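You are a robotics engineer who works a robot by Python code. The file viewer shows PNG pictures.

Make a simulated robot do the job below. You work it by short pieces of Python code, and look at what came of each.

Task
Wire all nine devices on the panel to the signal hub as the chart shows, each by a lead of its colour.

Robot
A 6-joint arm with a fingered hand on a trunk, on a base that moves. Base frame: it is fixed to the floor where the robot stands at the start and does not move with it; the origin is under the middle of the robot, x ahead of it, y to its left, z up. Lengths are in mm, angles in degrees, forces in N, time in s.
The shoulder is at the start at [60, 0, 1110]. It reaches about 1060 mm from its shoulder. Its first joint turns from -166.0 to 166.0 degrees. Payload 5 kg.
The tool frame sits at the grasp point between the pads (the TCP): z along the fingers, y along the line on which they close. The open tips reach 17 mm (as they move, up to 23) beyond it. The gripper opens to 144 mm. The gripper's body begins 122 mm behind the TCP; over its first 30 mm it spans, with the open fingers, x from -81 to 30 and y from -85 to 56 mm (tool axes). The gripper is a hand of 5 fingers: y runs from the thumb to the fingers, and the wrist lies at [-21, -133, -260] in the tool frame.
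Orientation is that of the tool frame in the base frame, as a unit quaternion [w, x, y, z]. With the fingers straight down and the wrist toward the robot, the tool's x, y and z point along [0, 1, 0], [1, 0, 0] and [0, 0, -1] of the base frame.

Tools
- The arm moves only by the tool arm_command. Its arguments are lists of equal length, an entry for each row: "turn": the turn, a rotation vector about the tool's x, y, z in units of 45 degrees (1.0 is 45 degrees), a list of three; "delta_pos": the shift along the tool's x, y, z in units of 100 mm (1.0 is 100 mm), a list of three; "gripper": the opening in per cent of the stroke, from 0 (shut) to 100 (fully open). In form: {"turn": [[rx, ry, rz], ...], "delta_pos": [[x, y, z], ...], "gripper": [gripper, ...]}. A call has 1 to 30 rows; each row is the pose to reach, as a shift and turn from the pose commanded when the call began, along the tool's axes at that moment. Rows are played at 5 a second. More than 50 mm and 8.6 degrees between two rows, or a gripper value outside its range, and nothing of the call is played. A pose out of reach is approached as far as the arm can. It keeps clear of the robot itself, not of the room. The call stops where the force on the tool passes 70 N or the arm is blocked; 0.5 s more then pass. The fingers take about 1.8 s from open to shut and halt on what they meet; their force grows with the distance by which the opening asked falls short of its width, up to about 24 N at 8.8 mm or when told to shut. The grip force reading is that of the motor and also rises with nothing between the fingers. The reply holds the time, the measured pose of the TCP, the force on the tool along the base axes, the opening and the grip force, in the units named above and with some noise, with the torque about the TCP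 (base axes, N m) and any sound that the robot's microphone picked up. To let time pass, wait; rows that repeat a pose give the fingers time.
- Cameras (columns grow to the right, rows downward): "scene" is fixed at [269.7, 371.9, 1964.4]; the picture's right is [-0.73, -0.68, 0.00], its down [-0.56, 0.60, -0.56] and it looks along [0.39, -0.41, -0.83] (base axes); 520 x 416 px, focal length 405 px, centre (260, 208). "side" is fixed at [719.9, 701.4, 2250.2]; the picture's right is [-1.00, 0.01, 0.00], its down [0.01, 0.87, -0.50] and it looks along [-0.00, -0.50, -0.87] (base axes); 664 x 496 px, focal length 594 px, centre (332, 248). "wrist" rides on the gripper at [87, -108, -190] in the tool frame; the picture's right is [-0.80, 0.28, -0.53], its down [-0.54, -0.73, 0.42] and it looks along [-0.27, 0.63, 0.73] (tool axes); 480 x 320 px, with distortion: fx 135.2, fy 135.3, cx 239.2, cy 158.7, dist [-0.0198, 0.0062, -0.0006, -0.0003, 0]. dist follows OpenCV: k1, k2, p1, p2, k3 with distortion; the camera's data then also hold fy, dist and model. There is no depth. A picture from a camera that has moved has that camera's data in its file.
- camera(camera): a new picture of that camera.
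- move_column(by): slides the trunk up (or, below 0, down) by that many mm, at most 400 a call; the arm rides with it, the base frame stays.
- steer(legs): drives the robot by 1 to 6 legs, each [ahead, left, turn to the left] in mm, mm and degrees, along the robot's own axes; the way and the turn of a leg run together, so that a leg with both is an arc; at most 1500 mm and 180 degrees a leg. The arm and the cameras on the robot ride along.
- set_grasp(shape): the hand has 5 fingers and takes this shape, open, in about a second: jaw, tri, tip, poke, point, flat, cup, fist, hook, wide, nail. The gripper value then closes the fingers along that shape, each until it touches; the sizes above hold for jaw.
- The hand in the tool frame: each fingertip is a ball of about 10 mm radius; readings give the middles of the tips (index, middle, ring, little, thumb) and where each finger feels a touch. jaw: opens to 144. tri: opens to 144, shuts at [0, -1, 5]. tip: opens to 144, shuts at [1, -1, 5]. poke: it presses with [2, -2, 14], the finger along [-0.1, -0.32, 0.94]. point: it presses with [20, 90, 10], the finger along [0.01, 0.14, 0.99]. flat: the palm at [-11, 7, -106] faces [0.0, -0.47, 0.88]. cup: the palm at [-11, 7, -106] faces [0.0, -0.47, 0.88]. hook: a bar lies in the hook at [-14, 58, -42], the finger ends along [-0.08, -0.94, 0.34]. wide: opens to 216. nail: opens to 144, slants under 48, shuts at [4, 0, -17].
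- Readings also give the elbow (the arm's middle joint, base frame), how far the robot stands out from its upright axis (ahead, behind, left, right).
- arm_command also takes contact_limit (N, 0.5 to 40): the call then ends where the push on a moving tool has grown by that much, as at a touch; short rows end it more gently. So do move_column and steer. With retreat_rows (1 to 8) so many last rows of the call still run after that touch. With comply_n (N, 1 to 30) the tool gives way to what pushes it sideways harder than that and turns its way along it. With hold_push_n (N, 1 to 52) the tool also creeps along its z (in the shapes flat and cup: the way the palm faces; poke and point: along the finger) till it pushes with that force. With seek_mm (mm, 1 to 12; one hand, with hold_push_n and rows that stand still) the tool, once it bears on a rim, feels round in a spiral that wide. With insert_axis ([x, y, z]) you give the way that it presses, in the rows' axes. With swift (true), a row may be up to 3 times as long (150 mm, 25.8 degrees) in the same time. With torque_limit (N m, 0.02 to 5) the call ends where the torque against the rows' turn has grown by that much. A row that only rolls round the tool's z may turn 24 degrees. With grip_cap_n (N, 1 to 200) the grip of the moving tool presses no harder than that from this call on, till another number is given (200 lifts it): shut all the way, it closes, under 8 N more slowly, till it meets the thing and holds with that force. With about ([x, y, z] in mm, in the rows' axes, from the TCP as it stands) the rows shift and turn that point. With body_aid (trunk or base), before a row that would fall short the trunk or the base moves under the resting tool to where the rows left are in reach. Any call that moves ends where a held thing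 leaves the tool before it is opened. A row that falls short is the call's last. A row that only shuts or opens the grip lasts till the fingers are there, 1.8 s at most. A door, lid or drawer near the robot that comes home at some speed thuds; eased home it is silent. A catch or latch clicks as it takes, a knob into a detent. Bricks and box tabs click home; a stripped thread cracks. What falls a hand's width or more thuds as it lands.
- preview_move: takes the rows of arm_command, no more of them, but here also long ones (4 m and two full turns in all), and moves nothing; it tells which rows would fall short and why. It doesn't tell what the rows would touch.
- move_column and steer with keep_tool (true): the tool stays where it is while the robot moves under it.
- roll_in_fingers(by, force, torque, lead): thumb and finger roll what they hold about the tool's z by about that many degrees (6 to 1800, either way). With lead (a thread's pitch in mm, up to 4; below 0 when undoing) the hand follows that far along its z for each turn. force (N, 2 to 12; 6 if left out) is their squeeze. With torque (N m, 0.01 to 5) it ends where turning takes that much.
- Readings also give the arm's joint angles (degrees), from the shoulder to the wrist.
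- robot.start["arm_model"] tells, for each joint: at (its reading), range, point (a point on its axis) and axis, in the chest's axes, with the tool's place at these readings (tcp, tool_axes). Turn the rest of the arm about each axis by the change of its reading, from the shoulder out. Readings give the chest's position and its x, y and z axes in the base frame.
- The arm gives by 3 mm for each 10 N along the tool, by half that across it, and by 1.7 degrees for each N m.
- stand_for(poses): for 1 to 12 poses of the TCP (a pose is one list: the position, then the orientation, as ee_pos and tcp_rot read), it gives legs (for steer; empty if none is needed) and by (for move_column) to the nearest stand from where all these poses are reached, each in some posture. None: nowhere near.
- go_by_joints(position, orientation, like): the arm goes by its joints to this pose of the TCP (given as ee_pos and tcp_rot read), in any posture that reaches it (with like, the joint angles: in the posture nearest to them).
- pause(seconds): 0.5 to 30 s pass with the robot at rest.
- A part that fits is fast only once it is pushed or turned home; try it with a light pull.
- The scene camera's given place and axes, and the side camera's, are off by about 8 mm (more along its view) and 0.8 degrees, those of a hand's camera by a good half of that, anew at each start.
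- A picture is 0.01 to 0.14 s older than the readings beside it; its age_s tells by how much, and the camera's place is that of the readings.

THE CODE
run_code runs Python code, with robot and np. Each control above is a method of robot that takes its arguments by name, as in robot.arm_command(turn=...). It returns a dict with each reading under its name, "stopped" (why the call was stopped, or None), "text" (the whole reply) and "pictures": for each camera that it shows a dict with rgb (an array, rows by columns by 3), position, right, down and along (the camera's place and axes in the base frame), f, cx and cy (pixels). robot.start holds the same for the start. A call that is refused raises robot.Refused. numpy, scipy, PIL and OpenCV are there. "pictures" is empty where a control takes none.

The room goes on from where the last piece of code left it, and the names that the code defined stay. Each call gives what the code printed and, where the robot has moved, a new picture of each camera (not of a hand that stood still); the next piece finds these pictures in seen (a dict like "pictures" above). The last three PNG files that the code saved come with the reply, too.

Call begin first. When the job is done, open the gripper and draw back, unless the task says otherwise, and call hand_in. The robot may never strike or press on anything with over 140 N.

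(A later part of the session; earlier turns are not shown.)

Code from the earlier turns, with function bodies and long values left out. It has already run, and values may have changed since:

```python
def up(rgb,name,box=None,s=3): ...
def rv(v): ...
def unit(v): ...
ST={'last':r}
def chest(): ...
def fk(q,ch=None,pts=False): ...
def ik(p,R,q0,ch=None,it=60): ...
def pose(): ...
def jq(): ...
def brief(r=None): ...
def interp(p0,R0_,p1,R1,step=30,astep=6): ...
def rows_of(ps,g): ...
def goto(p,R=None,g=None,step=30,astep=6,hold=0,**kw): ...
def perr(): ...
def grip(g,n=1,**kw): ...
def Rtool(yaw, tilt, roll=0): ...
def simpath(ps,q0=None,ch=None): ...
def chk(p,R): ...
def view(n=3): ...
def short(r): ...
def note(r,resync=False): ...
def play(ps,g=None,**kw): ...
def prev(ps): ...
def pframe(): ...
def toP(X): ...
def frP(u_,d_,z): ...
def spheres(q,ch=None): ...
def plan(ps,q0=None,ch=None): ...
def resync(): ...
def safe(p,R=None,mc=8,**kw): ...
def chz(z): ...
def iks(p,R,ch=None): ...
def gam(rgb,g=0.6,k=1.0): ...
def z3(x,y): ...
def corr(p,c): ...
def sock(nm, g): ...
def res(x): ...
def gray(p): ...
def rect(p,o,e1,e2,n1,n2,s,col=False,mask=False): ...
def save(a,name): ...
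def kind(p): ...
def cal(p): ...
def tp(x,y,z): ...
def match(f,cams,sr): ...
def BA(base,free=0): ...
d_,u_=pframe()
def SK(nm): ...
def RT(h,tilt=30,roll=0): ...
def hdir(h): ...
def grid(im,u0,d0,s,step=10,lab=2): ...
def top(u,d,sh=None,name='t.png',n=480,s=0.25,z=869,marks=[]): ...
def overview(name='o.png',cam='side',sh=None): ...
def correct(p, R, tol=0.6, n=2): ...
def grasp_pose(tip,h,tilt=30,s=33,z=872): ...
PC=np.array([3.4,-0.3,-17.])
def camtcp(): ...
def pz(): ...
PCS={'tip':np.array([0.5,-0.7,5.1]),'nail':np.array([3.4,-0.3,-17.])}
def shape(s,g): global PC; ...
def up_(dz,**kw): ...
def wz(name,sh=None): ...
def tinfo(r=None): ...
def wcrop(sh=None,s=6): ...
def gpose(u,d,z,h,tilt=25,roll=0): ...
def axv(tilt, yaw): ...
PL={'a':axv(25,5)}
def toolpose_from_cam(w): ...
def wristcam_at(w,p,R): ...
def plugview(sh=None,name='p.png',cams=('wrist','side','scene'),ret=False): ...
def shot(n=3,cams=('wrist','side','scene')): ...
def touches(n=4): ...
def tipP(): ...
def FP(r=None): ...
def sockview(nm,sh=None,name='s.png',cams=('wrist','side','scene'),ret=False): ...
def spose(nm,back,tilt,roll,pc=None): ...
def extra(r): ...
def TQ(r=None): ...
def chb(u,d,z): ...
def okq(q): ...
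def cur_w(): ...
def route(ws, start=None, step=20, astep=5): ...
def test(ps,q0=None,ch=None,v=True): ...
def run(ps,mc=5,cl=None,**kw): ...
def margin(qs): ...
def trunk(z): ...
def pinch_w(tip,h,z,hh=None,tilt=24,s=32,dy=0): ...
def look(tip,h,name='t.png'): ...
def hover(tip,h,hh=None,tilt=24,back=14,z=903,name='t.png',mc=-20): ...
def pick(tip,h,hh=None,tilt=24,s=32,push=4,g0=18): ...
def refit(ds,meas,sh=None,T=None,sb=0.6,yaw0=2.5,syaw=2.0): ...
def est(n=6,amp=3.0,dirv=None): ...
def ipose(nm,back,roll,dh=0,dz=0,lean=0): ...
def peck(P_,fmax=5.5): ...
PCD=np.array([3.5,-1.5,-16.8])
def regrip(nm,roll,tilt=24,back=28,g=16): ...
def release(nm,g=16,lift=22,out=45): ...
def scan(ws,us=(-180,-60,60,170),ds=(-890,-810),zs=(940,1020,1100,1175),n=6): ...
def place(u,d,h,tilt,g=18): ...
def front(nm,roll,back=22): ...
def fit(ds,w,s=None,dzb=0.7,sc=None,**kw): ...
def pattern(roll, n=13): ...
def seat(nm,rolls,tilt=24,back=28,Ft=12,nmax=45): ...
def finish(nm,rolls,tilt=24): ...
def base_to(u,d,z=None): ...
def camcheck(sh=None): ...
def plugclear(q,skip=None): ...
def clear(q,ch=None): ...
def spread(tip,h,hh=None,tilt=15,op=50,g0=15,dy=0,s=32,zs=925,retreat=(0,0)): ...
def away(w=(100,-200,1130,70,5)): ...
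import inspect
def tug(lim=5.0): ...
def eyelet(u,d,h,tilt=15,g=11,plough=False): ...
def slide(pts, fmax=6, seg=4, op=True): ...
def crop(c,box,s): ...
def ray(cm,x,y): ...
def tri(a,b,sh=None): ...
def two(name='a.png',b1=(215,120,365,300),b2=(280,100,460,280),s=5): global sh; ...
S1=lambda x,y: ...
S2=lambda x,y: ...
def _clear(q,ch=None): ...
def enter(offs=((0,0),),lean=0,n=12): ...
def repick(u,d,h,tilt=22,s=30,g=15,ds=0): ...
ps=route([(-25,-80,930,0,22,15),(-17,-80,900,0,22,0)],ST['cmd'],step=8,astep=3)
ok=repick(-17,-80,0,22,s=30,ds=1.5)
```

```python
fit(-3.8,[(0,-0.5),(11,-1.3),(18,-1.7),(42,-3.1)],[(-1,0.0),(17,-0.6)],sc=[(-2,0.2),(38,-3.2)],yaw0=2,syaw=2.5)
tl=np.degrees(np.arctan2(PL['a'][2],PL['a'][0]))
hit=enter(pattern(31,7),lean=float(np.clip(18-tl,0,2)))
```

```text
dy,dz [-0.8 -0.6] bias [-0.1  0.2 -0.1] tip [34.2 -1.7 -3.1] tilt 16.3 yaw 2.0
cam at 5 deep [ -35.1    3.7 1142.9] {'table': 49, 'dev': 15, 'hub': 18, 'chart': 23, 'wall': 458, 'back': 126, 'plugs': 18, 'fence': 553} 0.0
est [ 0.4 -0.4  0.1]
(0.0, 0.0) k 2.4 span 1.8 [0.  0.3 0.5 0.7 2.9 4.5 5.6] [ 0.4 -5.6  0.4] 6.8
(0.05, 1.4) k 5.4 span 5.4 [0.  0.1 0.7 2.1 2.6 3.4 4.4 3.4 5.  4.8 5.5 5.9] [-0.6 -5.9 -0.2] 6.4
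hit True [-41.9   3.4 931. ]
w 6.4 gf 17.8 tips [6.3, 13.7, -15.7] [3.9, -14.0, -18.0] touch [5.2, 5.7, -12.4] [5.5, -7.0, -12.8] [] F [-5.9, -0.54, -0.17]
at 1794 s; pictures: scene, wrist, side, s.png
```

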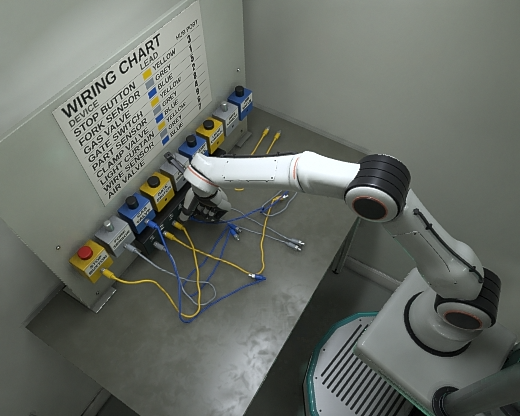

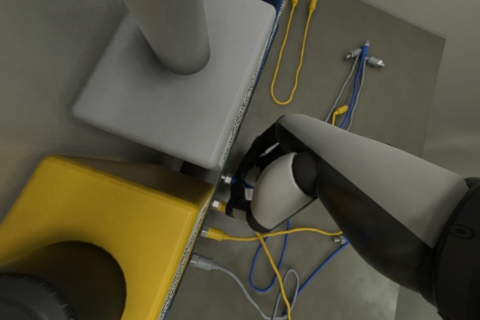

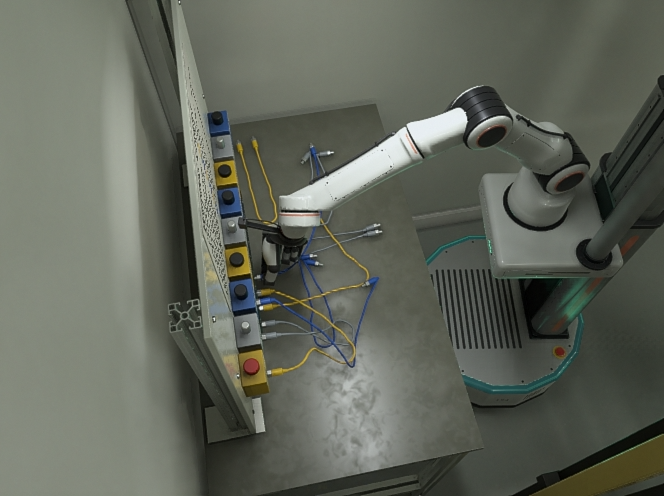

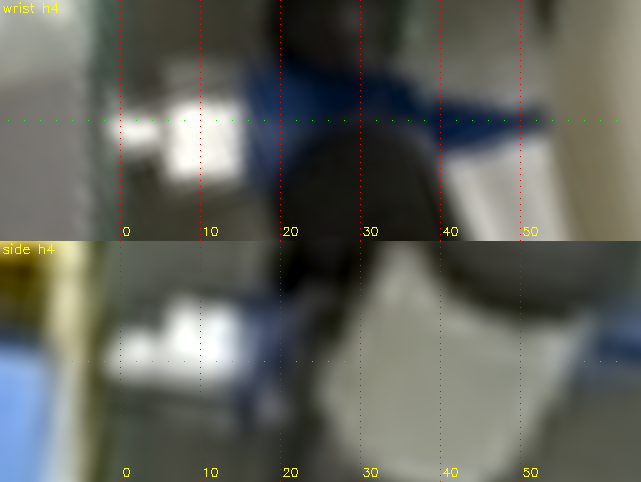

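```python
def rollroom(nm,rolls,tilt=24,back=20):
    ST['skip']=nm;o={}
    for rl in rolls:
        R=RT(0,tilt,rl);p=SK(nm)-d_*back-R@PCD;q,e=ik(p,R,jq());c=clear(q);o[rl]=min(c['dev'],c['hub'],c['chart'],c['plugs']);print(nm,rl,round(e,1),{k:round(c[k]) for k in ('dev','hub','chart','plugs','table')})
    ST['skip']=None
    return o
rollroom('h3',[38,48,58]);rollroom('h4',[28,34,38,48,58])
```

```text
h3 38 0.0 {'dev': 14, 'hub': 12, 'chart': 44, 'plugs': 18, 'table': 39}
h3 48 0.0 {'dev': 7, 'hub': 12, 'chart': 44, 'plugs': 24, 'table': 32}
h3 58 0.0 {'dev': 6, 'hub': 12, 'chart': 44, 'plugs': 30, 'table': 21}
h4 28 0.0 {'dev': 16, 'hub': 12, 'chart': 43, 'plugs': 11, 'table': 46}
h4 34 0.0 {'dev': 16, 'hub': 12, 'chart': 44, 'plugs': 15, 'table': 42}
h4 38 0.0 {'dev': 12, 'hub': 12, 'chart': 43, 'plugs': 18, 'table': 39}
h4 48 0.0 {'dev': 11, 'hub': 12, 'chart': 44, 'plugs': 24, 'table': 32}
h4 58 0.0 {'dev': 5, 'hub': 12, 'chart': 44, 'plugs': 30, 'table': 21}
at 1794 s; pictures: none, as the robot has not moved
```

```python
if finish('h4',[34,44,54]): away((-250,-250,1130,10,10))
```

```text
pre [-0.3  0.3 -0.2] None w 7.4 gf 24.8 tips [12.9, 13.6, -16.6] [3.5, -15.0, -19.5] touch [12.0, 6.1, -16.1] [6.4, -6.2, -18.9] [] F [-0.7, -1.32, -0.02] 
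ABORT None [  2.3 -18.5  -4.7]
34:1.3/4 34:2.6/7 34:3.9/9 44:4.7/9 54:5.4/9 44:6.2/12 34:6.1/11 44:6.3/11 54:6.5/10 44:7.0/12 34:7.1/13 44:7.0/10 54:7.6/9 44:8.3/12 34:8.4/12 44:8.3/13 54:8.0/9 44:8.8/12 34:8.6/12 44:8.5/10 54:9.0/11 44:9.3/12 34:9.2/12 44:9.1/12 54:9.0/10 44:9.5/11 34:9.6/11 44:9.8/12 54:9.9/11 44:10.2/13 34:9.9/11 44:10.0/12 54:10.0/8 44:10.9/13 34:10.7/12 44:10.6/12 54:10.7/18
o [ 6.  10.7 -0.2] F [  2.3 -18.5  -4.7] w 3.7
NOT finished
at 1847 s; pictures: scene, wrist, side, s.png
```

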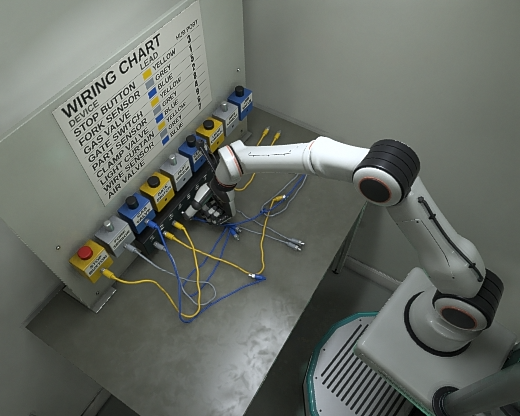

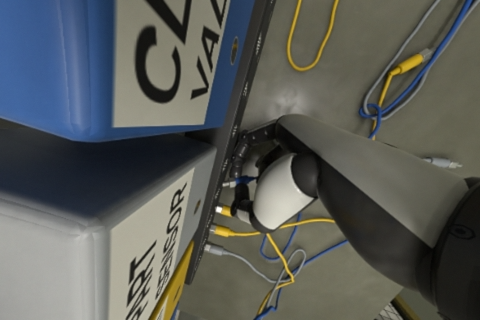

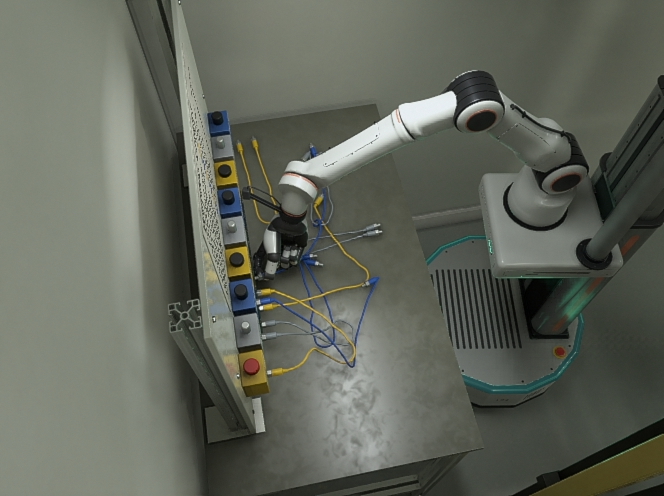

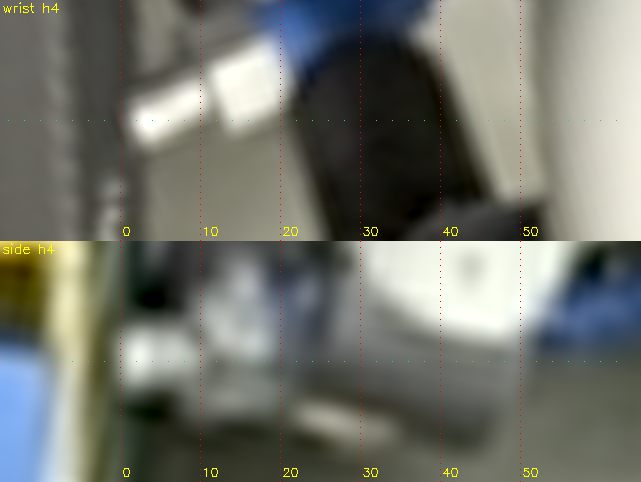

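```python
tinfo()
r=goto(ST['cmd'][0]-d_*8,step=2,hold=1);tinfo()
r=goto(ST['cmd'][0]-d_*25,step=4,hold=1);tinfo();est(4)
sh=shot(4);plugview();up(gam(sh['wrist']['rgb']),'a.png',(195,125,295,225),8)
```

```text
w 3.7 gf 24.4 tips [16.1, 9.8, -16.2] [-1.4, -12.0, -18.9] touch [14.9, 2.6, -12.6] [3.1, -6.1, -14.0] [] F [-17.93, -6.42, -5.46] 
w 2.1 gf 23.8 tips [16.3, 9.4, -16.9] [-1.4, -12.0, -18.9] touch [12.1, 2.5, -14.1] [3.7, -6.6, -14.0] [] F [-8.4, -2.3, -3.4] 
w 1.3 gf 15.9 tips [5.8, 11.0, -13.6] [1.5, -15.1, -16.7] touch [6.3, 5.1, -9.3] [3.9, -7.7, -9.4] [] F [-0.2, 0.0, -0.1]
at 1854 s; pictures: scene, wrist, side, p.png, a.png
```

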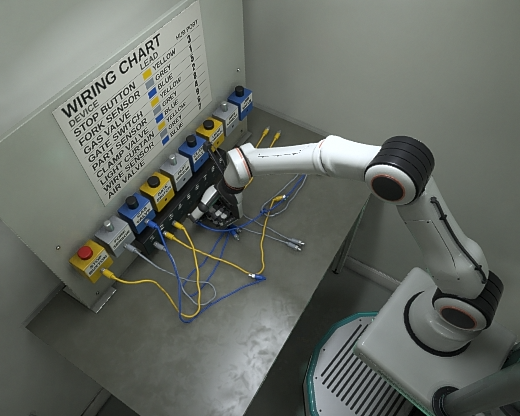

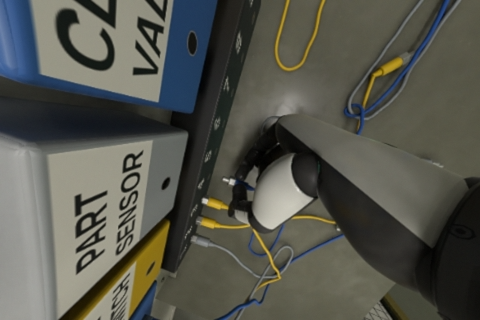

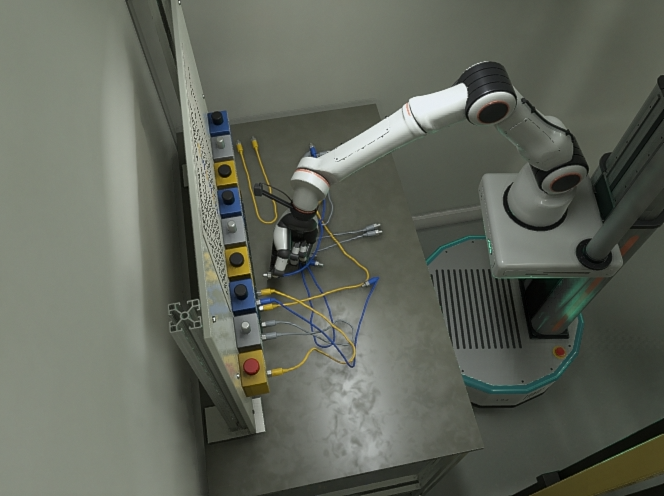

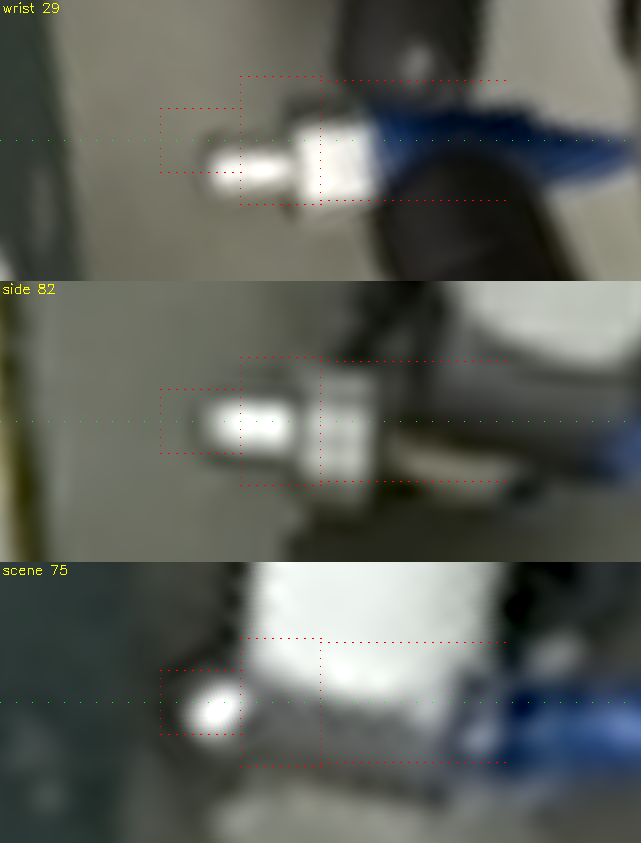

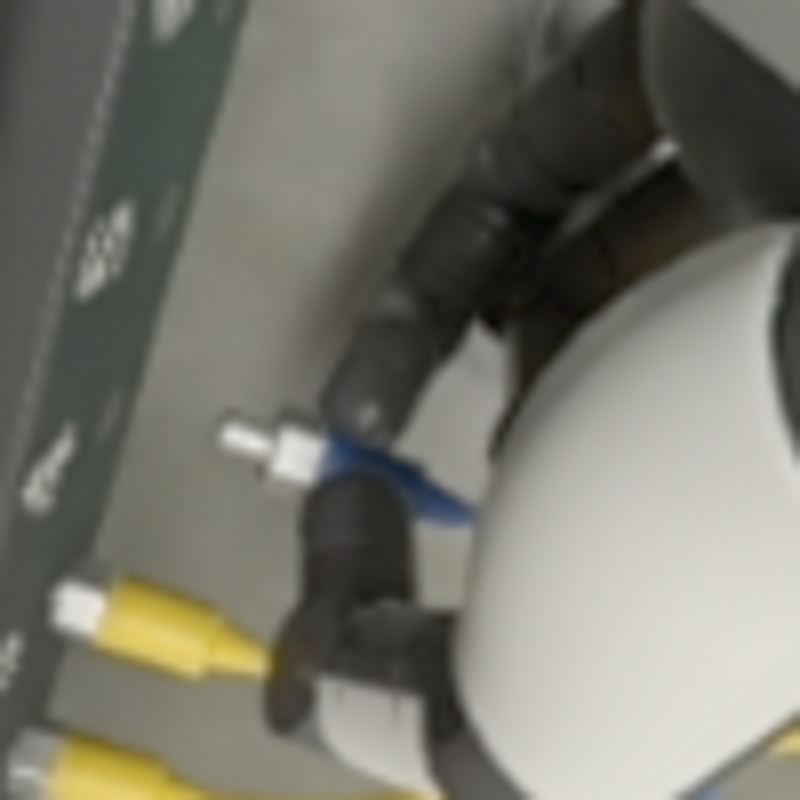

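```python
print([k for k in ST['last'] if k not in ('pictures','text')])
goto(ST['cmd'][0]-d_*10,step=4)
run(route([(-25,-80,930,0,22,25),(-17,-80,900,0,22,0)],ST['cmd'],step=8,astep=3),mc=3)
ok=repick(-17,-80,0,22,s=30,ds=4)
print(ok)
if ok:
    r=grip(0,3,grip_cap_n=18);tinfo()
    run(route([(-20,-80,915,0,22,5),(-35,-70,930,0,22,30)],ST['cmd'],step=8,astep=3),mc=3)
    front('h4',31)
else: look((-17,-50),0)
```

```text
['stopped', 'clock', 'ee_pos', 'tcp_rot', 'contact_force', 'mean force', 'torque', 'gripper_width', 'gripper_force', 'shape', 'fingertips', 'touch', 'joint angles', 'elbow', 'trunk travel left (down, up)', 'robot x, y, heading', 'stands out', 'chest position', 'chest axes']
down [[5.9, 4.6, -8.8], None, None, None, [2.5, -6.9, -12.0]] [-16.7 -79.7 876. ]
down [-16.9 -84.6 870.6]
w 8.3 gf 7.2 tips [5.0, 13.0, -15.9] [4.5, -15.8, -17.7] touch [4.7, 6.3, -14.0] [1.6, -7.9, -15.3] [] F [-1.51, -1.01, 4.48] 
w 5.2 gf 23.8 tips [4.6, 12.1, -15.8] [3.2, -15.1, -17.8] touch [4.2, 5.6, -14.0] [3.4, -7.4, -14.9] [] F [0.03, -0.03, 0.0] 
True
w 5.3 gf 8.2 tips [6.2, 12.6, -15.1] [3.8, -14.7, -18.2] touch [4.8, 4.9, -13.9] [4.2, -7.1, -14.6] [] F [0.0, 0.25, -0.09] 
touch [[5.3, 5.2, -14.0], [4.0, -6.8, -13.9]] w 5.5
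t 1887.4 p [851.1, 29.5, 916.9] F [-0.4, 0.7, 0.2] w 5.5 gf 18.1 q [-17.8, 36.3, 0.0, 85.1, -28.0, 53.1, 106.5]  {'mean force': [-0.53, -0.3, -0.04], 'touch': [[5.2, 5.3, -13.9], None, None, None, [4.0, -6.8, -14.1]]}
at 1888 s; pictures: scene, wrist, side, p.png
```

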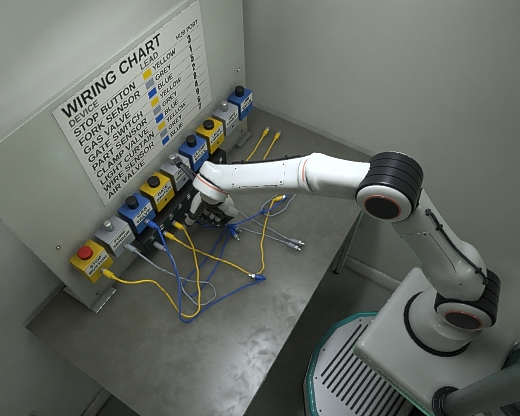

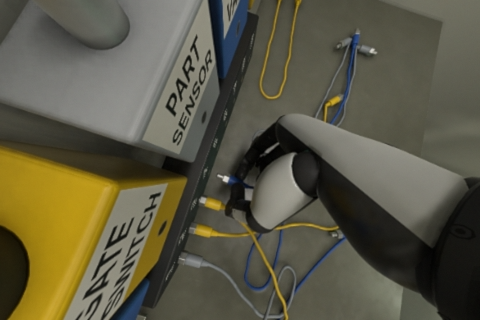

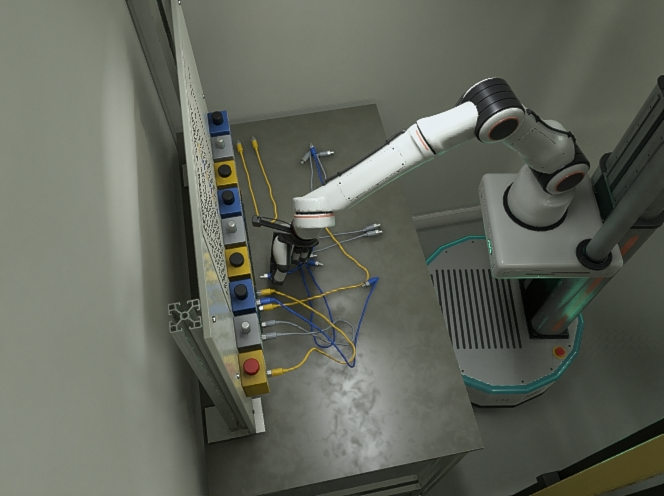

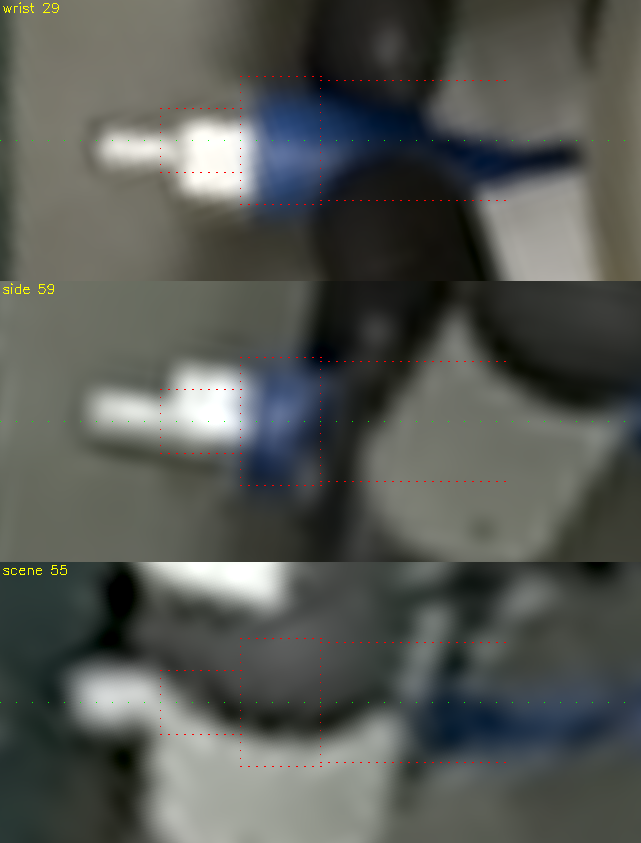

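```python
def buckled(r=None):
    r=r or ST['last'];f=r['fingertips'];return abs(f[0][0]-f[4][0])>5.5 or abs(f[0][0]-5)>4
def regrip(nm,roll,tilt=24,back=28,g=16,caps=(22,18,15)):
    pc,Rc=ST['cmd'];f=FP()
    if f[1]<-2: goto(pc-d_*min(1.5,-f[1]/4),Rc,hold=1)
    r=robot.arm_command(**rows_of([ST['cmd']]*4,[8,12,g,g]));note(r);ST['grip']=g
    R=RT(0,tilt,roll);p=SK(nm)-d_*back-R@PCD
    goto(p,R,step=2,astep=2,hold=1);print('est',est(4,2,-d_));goto(p,R);print('pre',FP(),ST['last'].get('touch'),end=' ')
    for cap in caps:
        grip(0,3,grip_cap_n=10);r=grip(0,4,grip_cap_n=cap);tinfo()
        if not buckled(r): break
        r=robot.arm_command(**rows_of([ST['cmd']]*4,[8,12,g,g]));note(r);ST['grip']=g
    return 6.5<r['gripper_width']<12 and not buckled(r)
src=inspect.getsource(seat).replace("or o[1]>16:","or o[1]>16 or r['fingertips'][0][0]>11 or np.hypot(o[0],o[2])>4.5:")
exec(src)
fit(-8,[(-4,-0.7),(7,-1.4),(14,-1.6),(36,-2.7)],[(-5,0.6),(13,-0.6)],sc=[(-7,0.9),(36,-2.7)],yaw0=2,syaw=2.5)
tl=np.degrees(np.arctan2(PL['a'][2],PL['a'][0]))
pat=pattern(31,7);pat=[(0,0.7)]+[(a,b+0.7) for a,b in pat[1:]]
hit=enter(pat,lean=float(np.clip(18-tl,0,2)))
```

```text
dy,dz [-1.3 -1. ] bias [-0.2  0.1  0.1] tip [38.  -3.5 -2. ] tilt 15.1 yaw 3.6
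cam at 5 deep [ -33.4    6.4 1142.1] {'table': 49, 'dev': 13, 'hub': 20, 'chart': 20, 'wall': 458, 'back': 123, 'plugs': 19, 'fence': 553} 0.0
est [-0.6  0.6  0. ]
(0, 0.7) k 3.0 span 1.8 [0.1 0.1 0.  0.7 0.6 4.1 4.  6.3] [ 0.7 -6.3  0.3] 5.3
(0.05, 2.0999999999999996) k 7.2 span 6.6 [-0.2 -0.2  1.   0.2  1.4  2.1  1.5  3.4  4.   3.4  3.1  4.   5.   5.4  6.2] [-1.5 -6.2  1.3] 4.2
hit True [-40.9   6.3 930.9]
w 4.2 gf 18.4 tips [5.8, 12.8, -15.4] [3.0, -15.4, -17.5] touch [2.1, 5.0, -11.7] [6.2, -7.6, -10.1] [] F [-6.41, 0.32, 1.34]
at 1916 s; pictures: scene, wrist, side, s.png
```

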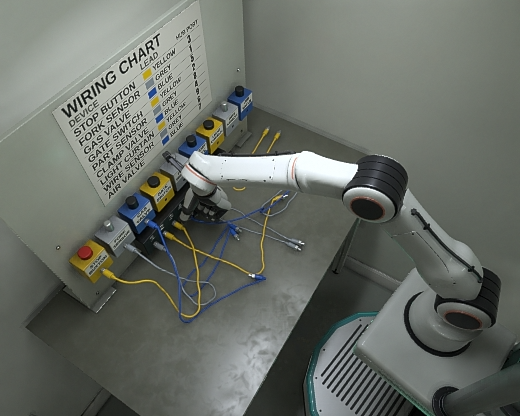

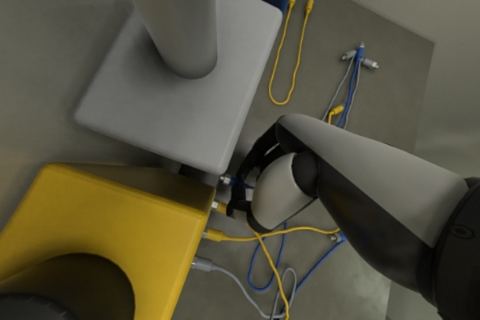

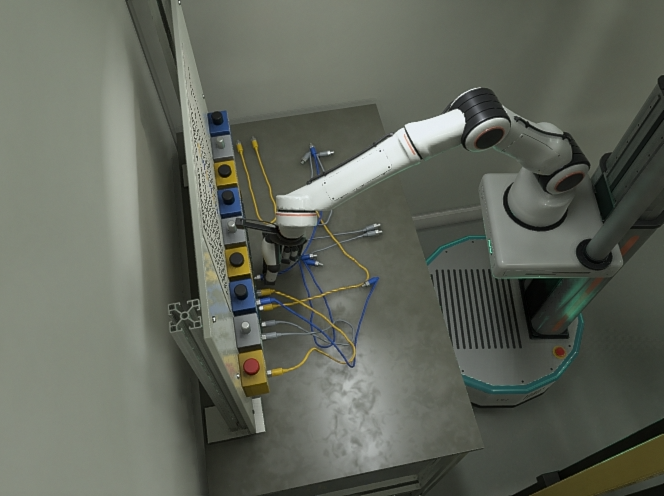

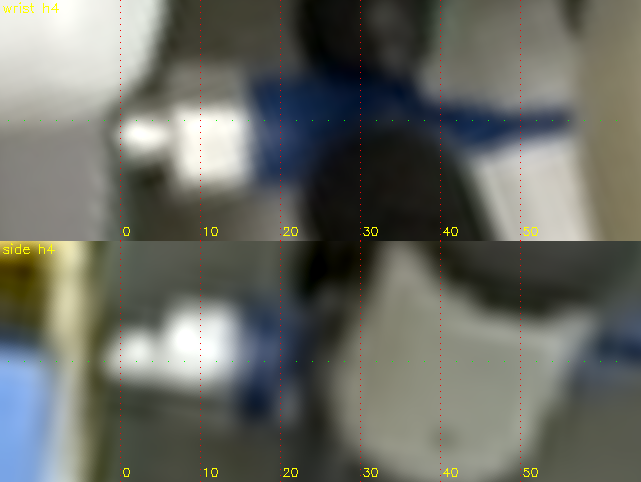

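```python
if finish('h4',[34,44,54]): away((-250,-250,1130,10,10))
```

```text
est [ 1.3 -1.3 -0.9]
pre [-0.2 -0.2 -1.3] None w 6.9 gf 21.8 tips [11.9, 12.6, -14.5] [4.0, -15.0, -18.6] touch [9.5, 5.5, -14.9] [4.0, -6.6, -17.0] [] F [-2.0, -2.52, -0.15] 
w 7.5 gf 17.9 tips [5.4, 12.6, -15.9] [3.0, -17.8, -18.0] touch [4.8, 6.3, -16.0] [3.9, -7.8, -16.6] [] F [-0.37, 0.39, 0.13] 
34:1.3/6 34:2.6/9 34:3.5/11 44:3.8/8 54:4.9/9 44:5.5/10 34:6.1/11 44:6.4/11 54:6.6/10 44:7.2/10 34:7.8/10 44:8.3/8 54:9.3/8 SNAP 44:10.4/10 34:10.8/11
o [ 1.1 10.8 -1. ] F [ -0.  -10.9   0.3] w 8.3
tug held 5.3 N at 7.6 mm, push again -8.7 {}
DONE ['d1', 'h1', 'd2', 'h2', 'h3', 'd3', 'h4']
at 1968 s; pictures: scene, wrist, side, s.png, o.png
```

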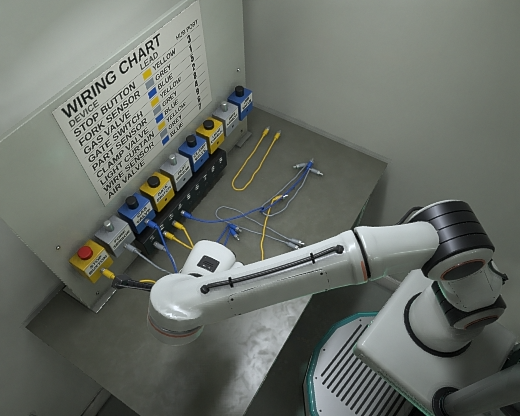

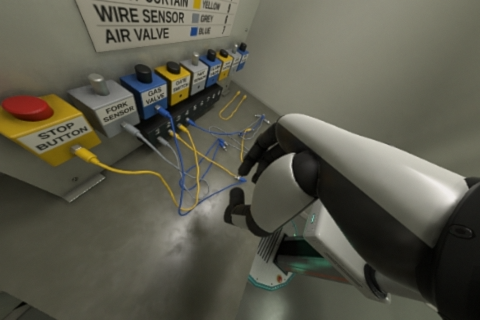

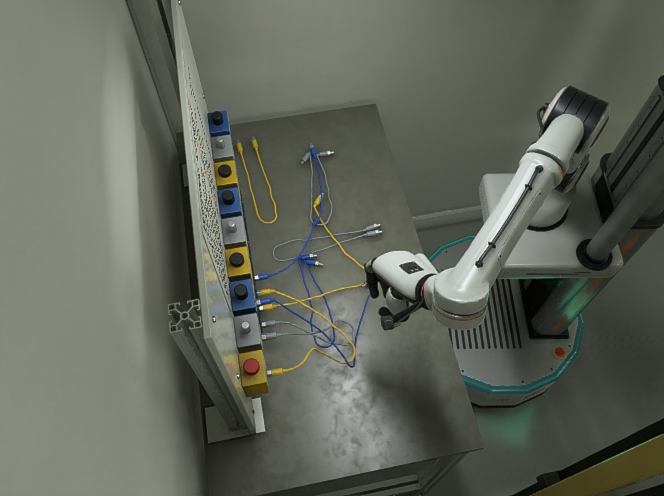

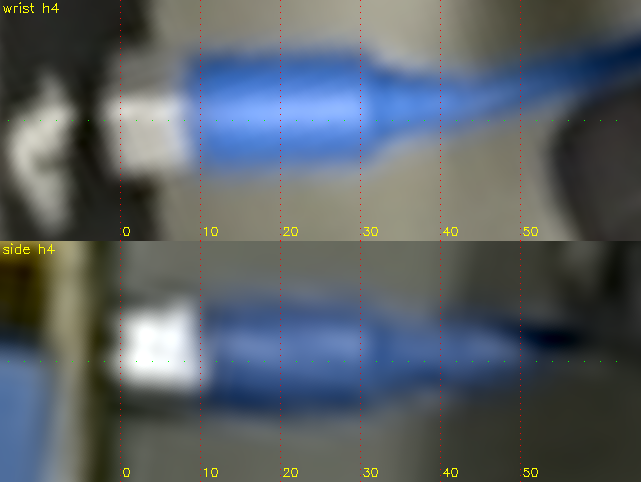

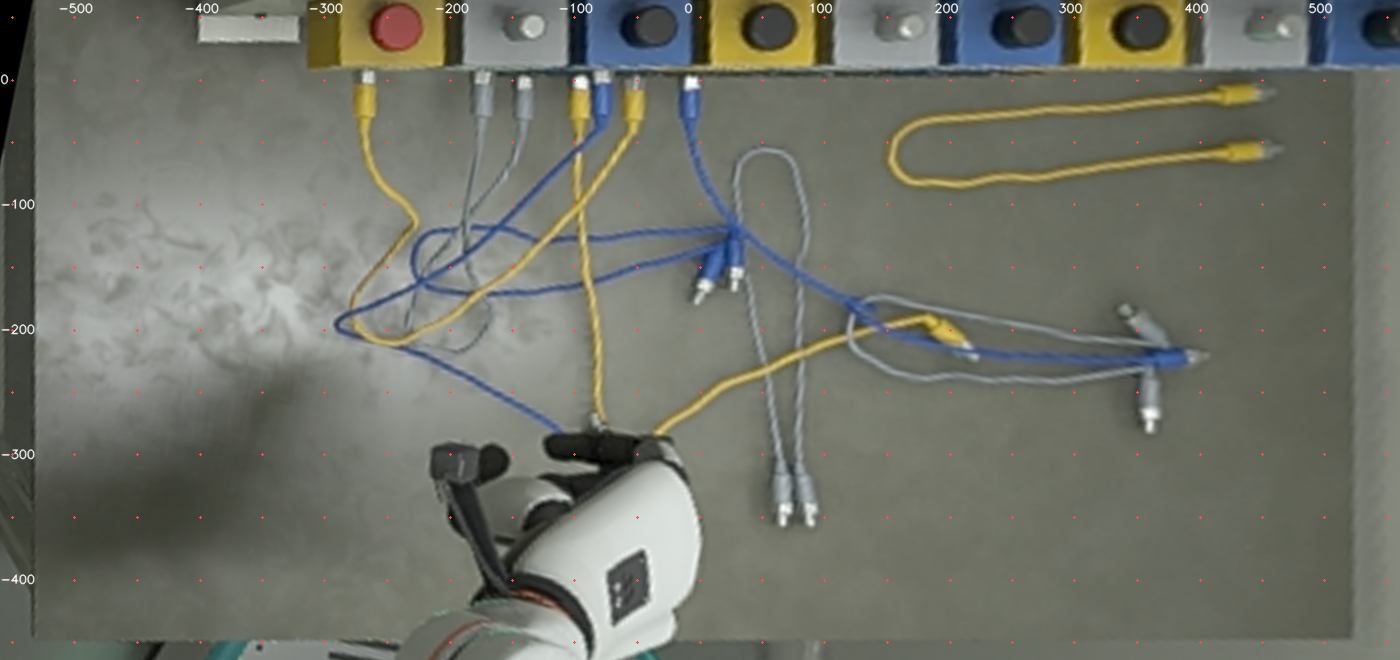

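```python
exec(inspect.getsource(regrip).replace('caps=(22,18,15)','caps=(18,15,18)'))
def pattern(roll,n=13,b=1.0):
    a=np.radians(roll-29);e1=np.array([np.sin(a),np.cos(a)]);e2=np.array([np.cos(a),-np.sin(a)])
    pts=[(0,0),(1.3,0),(-1.3,0),(0.7,1.2),(0.7,-1.2),(-0.7,1.2),(-0.7,-1.2),(2.6,0),(-2.6,0),(2.0,1.2),(2.0,-1.2),(-2.0,1.2),(-2.0,-1.2)]
    return [tuple(np.round((x+b)*e1+y*e2,2).tolist()) for x,y in pts[:n]]
run(route([(-150,-280,1020,10,15)],ST['cmd'],step=25,astep=6))
base_to(-110,-885,1035)
grip(0)
run(route([(-125,-310,925,10,15)],ST['cmd'],step=20));est(3)
sh=shot();sh['wrist']=wristcam_at(sh['wrist'],*sh['cmd']);top(-80,-280)
```

```text
base [-114.4 -878.8    0. ] 0.7  {}
at 1982 s; pictures: scene, wrist, side, t.png
```

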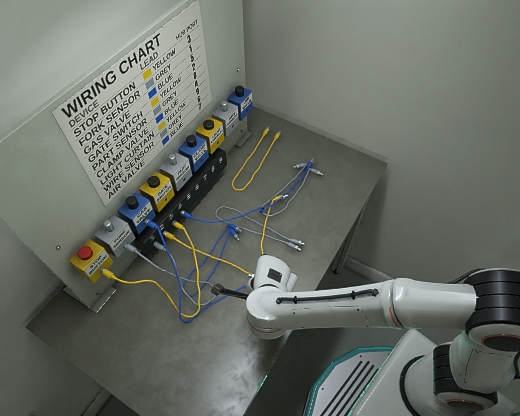

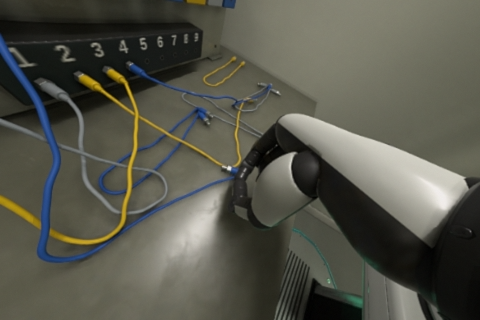

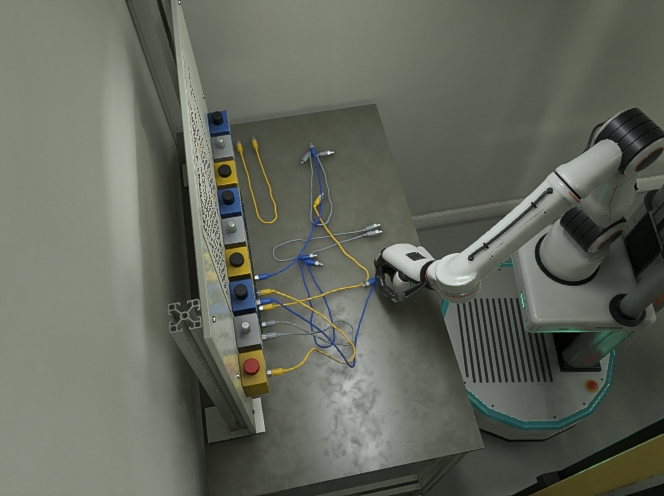

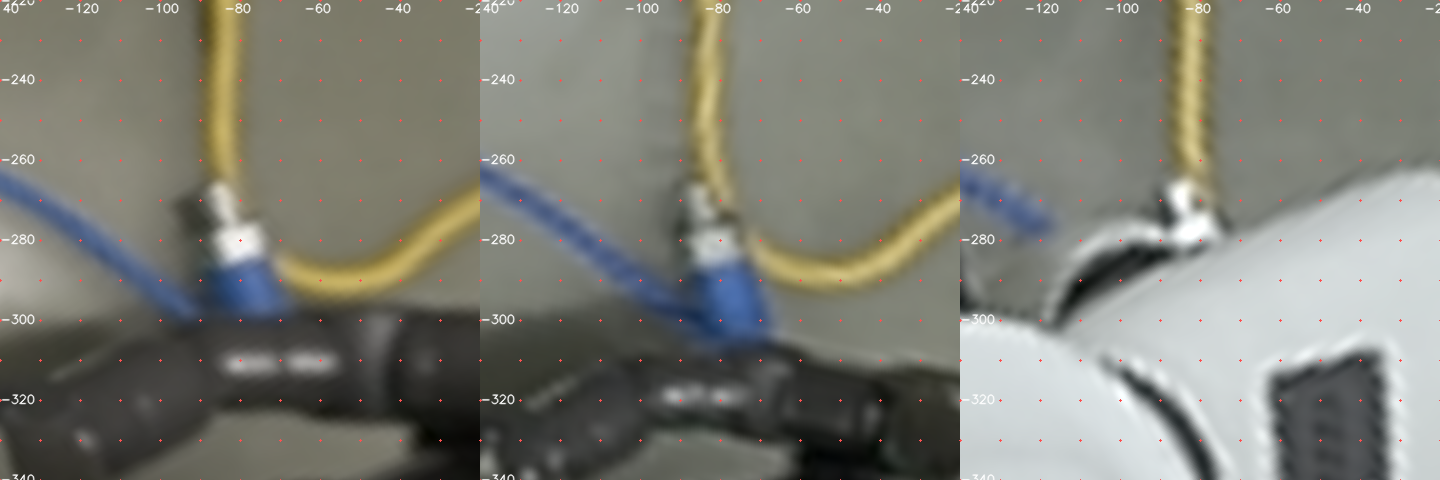

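```python
goto(*gpose(-112,-258,915,10,15),step=12)
if eyelet(-112,-258,10,plough=True):
    slide([(-122,-290,8),(-138,-322,5)],op=False)
    up_(25,step=6);goto(*gpose(-140,-365,925,5,15),step=10,hold=1);est(3)
    sh=shot();sh['wrist']=wristcam_at(sh['wrist'],*sh['cmd']);top(-100,-330)
```

```text
down [-113.2 -258.5  870.4] None
w 0.0 gf 6.8 tips [4.5, 6.2, -17.2] [3.2, -8.4, -17.7] touch None None [] F [0.74, -0.01, 2.52] 
[-112.8 -258.7  870.2]
F [0.6 0.2 3. ]
[[-0.1, 1.2, 0.0], [1.1, 0.4, 0.6], [0.1, 0.1, 0.2]] dz -0.4 [-137.6 -320.4  870.8]
at 2002 s; pictures: scene, wrist, side, t.png
```

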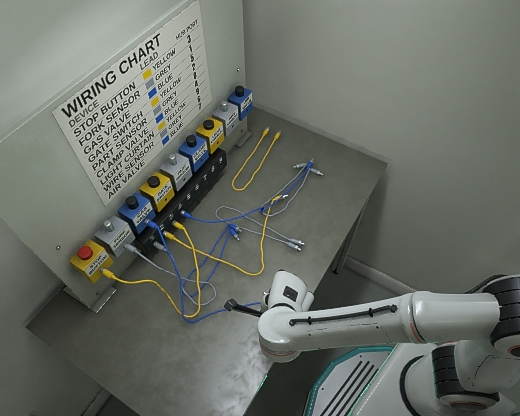

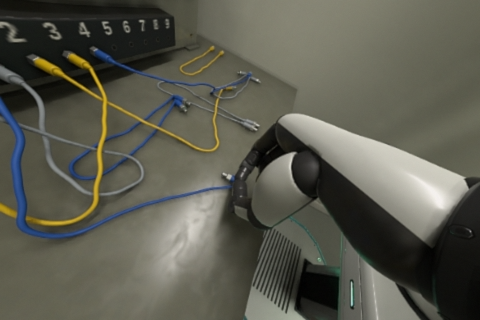

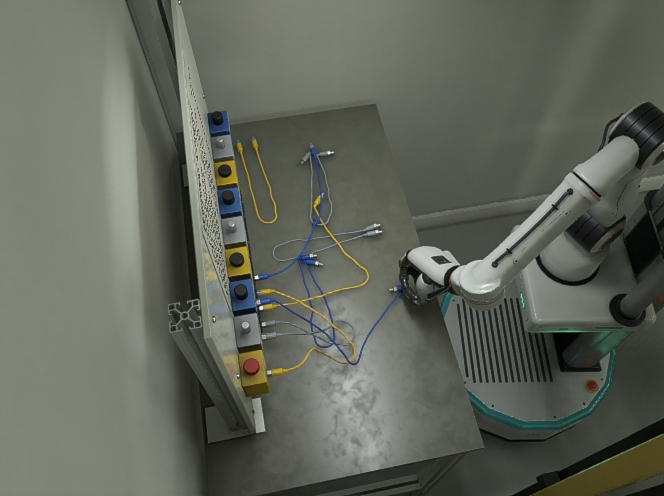

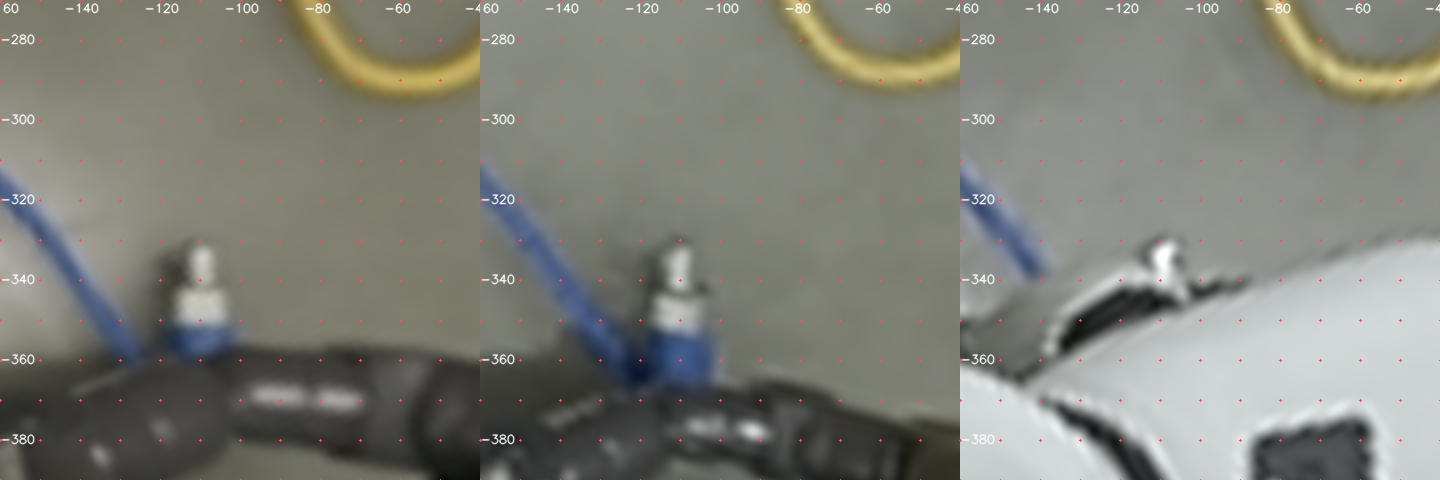

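```python
ws=[pinch_w((-65,-360),-65,903,None,22,46,-6),pinch_w((-65,-360),-65,868,None,22,30)]
o=scan(ws,us=(-114,),ds=(-879,),zs=(960,1035),n=4)
trunk(970)
safe(*gpose(-126,-312,915,-35,15),step=12)
if eyelet(-126,-312,-35,plough=True):
    slide([(-124,-330,-35),(-112,-339,-40),(-100,-342,-45),(-88,-346,-50)],op=False)
    up_(25,step=6);grip(18);hover((-65,-360),-62,tilt=22)
```

```text
(20, -114, -879, 960, [-28.0, 21.0, 97.0, -64.0, 122.0, 142.0], [-26.0, 23.0, 100.0, -61.0, 115.0, 146.0])
(10, -114, -879, 1035, [-28.0, 26.0, 100.0, -57.0, 110.0, 152.0], [-26.0, 29.0, 102.0, -55.0, 103.0, 156.0])
down [-125.5 -313.4  869.9] None
w 0.0 gf 7.0 tips [5.7, 6.4, -16.0] [3.5, -9.1, -18.6] touch None None [] F [-0.37, -0.55, 3.03] 
[-125.6 -313.3  869.7]
F [ 0.2 -1.2  1.2]
[[-0.1, 0.4, 2.2], [-0.7, 0.2, 1.1], [-0.8, -0.7, 2.5]] dz 0.8 [ -86.1 -346.1  870.7]
at 2023 s; pictures: scene, wrist, side, t.png
```

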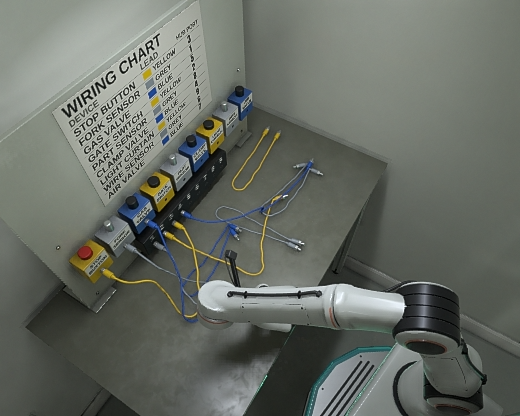

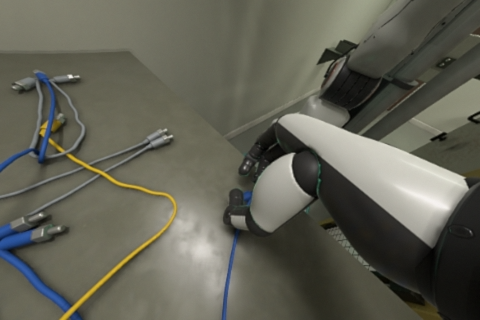

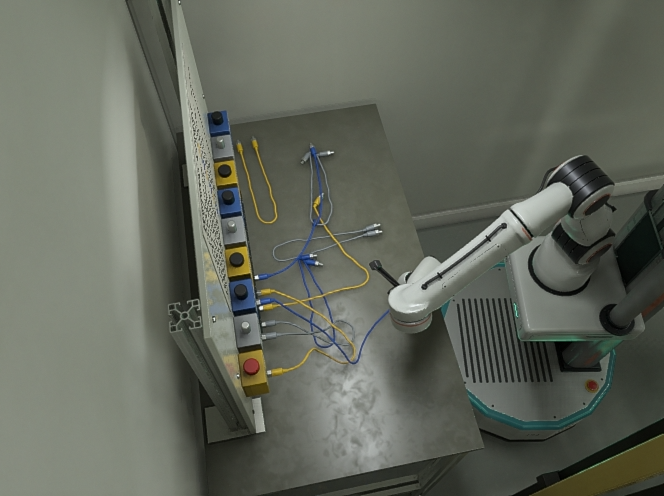

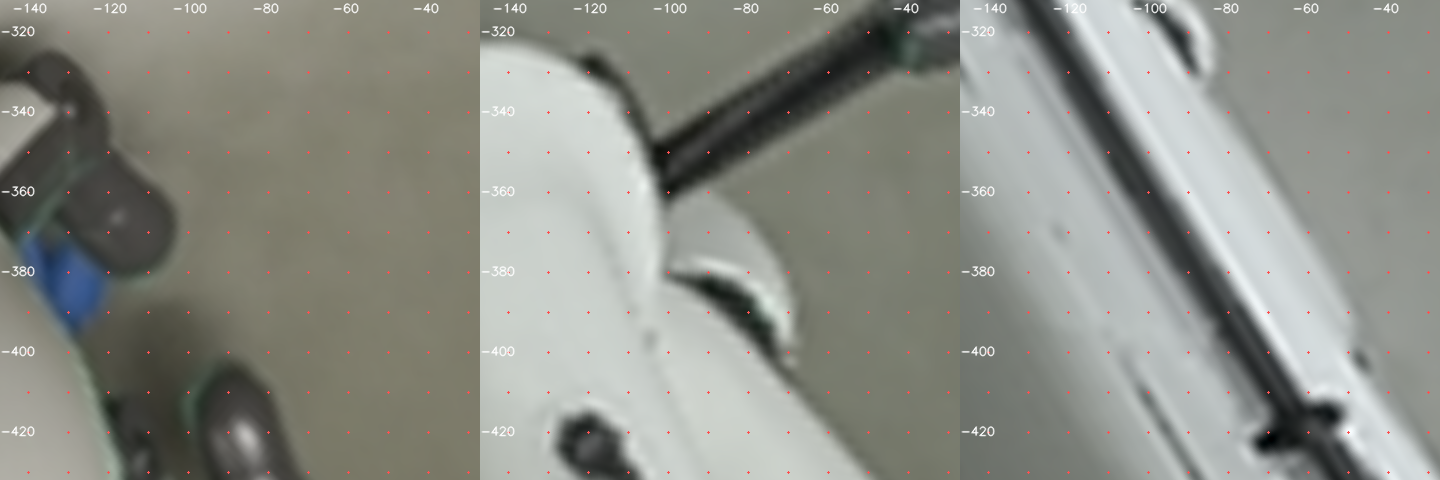

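```python
safe(*gpose(-135,-430,935,-15,15),step=12,hold=1);est(3)
sh=shot();sh['wrist']=wristcam_at(sh['wrist'],*sh['cmd']);top(-130,-370)
print(PC,PCS,PCD,ST['last']['fingertips'])
```

```text
[  3.4  -0.3 -17. ] {'tip': array([ 0.5, -0.7,  5.1]), 'nail': array([  3.4,  -0.3, -17. ])} [  3.5  -1.5 -16.8] [[3.1, 24.7, -14.9], [-11.5, -4.5, -67.3], [-34.1, -9.8, -79.2], [-52.5, -11.5, -88.2], [2.8, -25.0, -16.6]]
at 2029 s; pictures: scene, wrist, side, t.png
```

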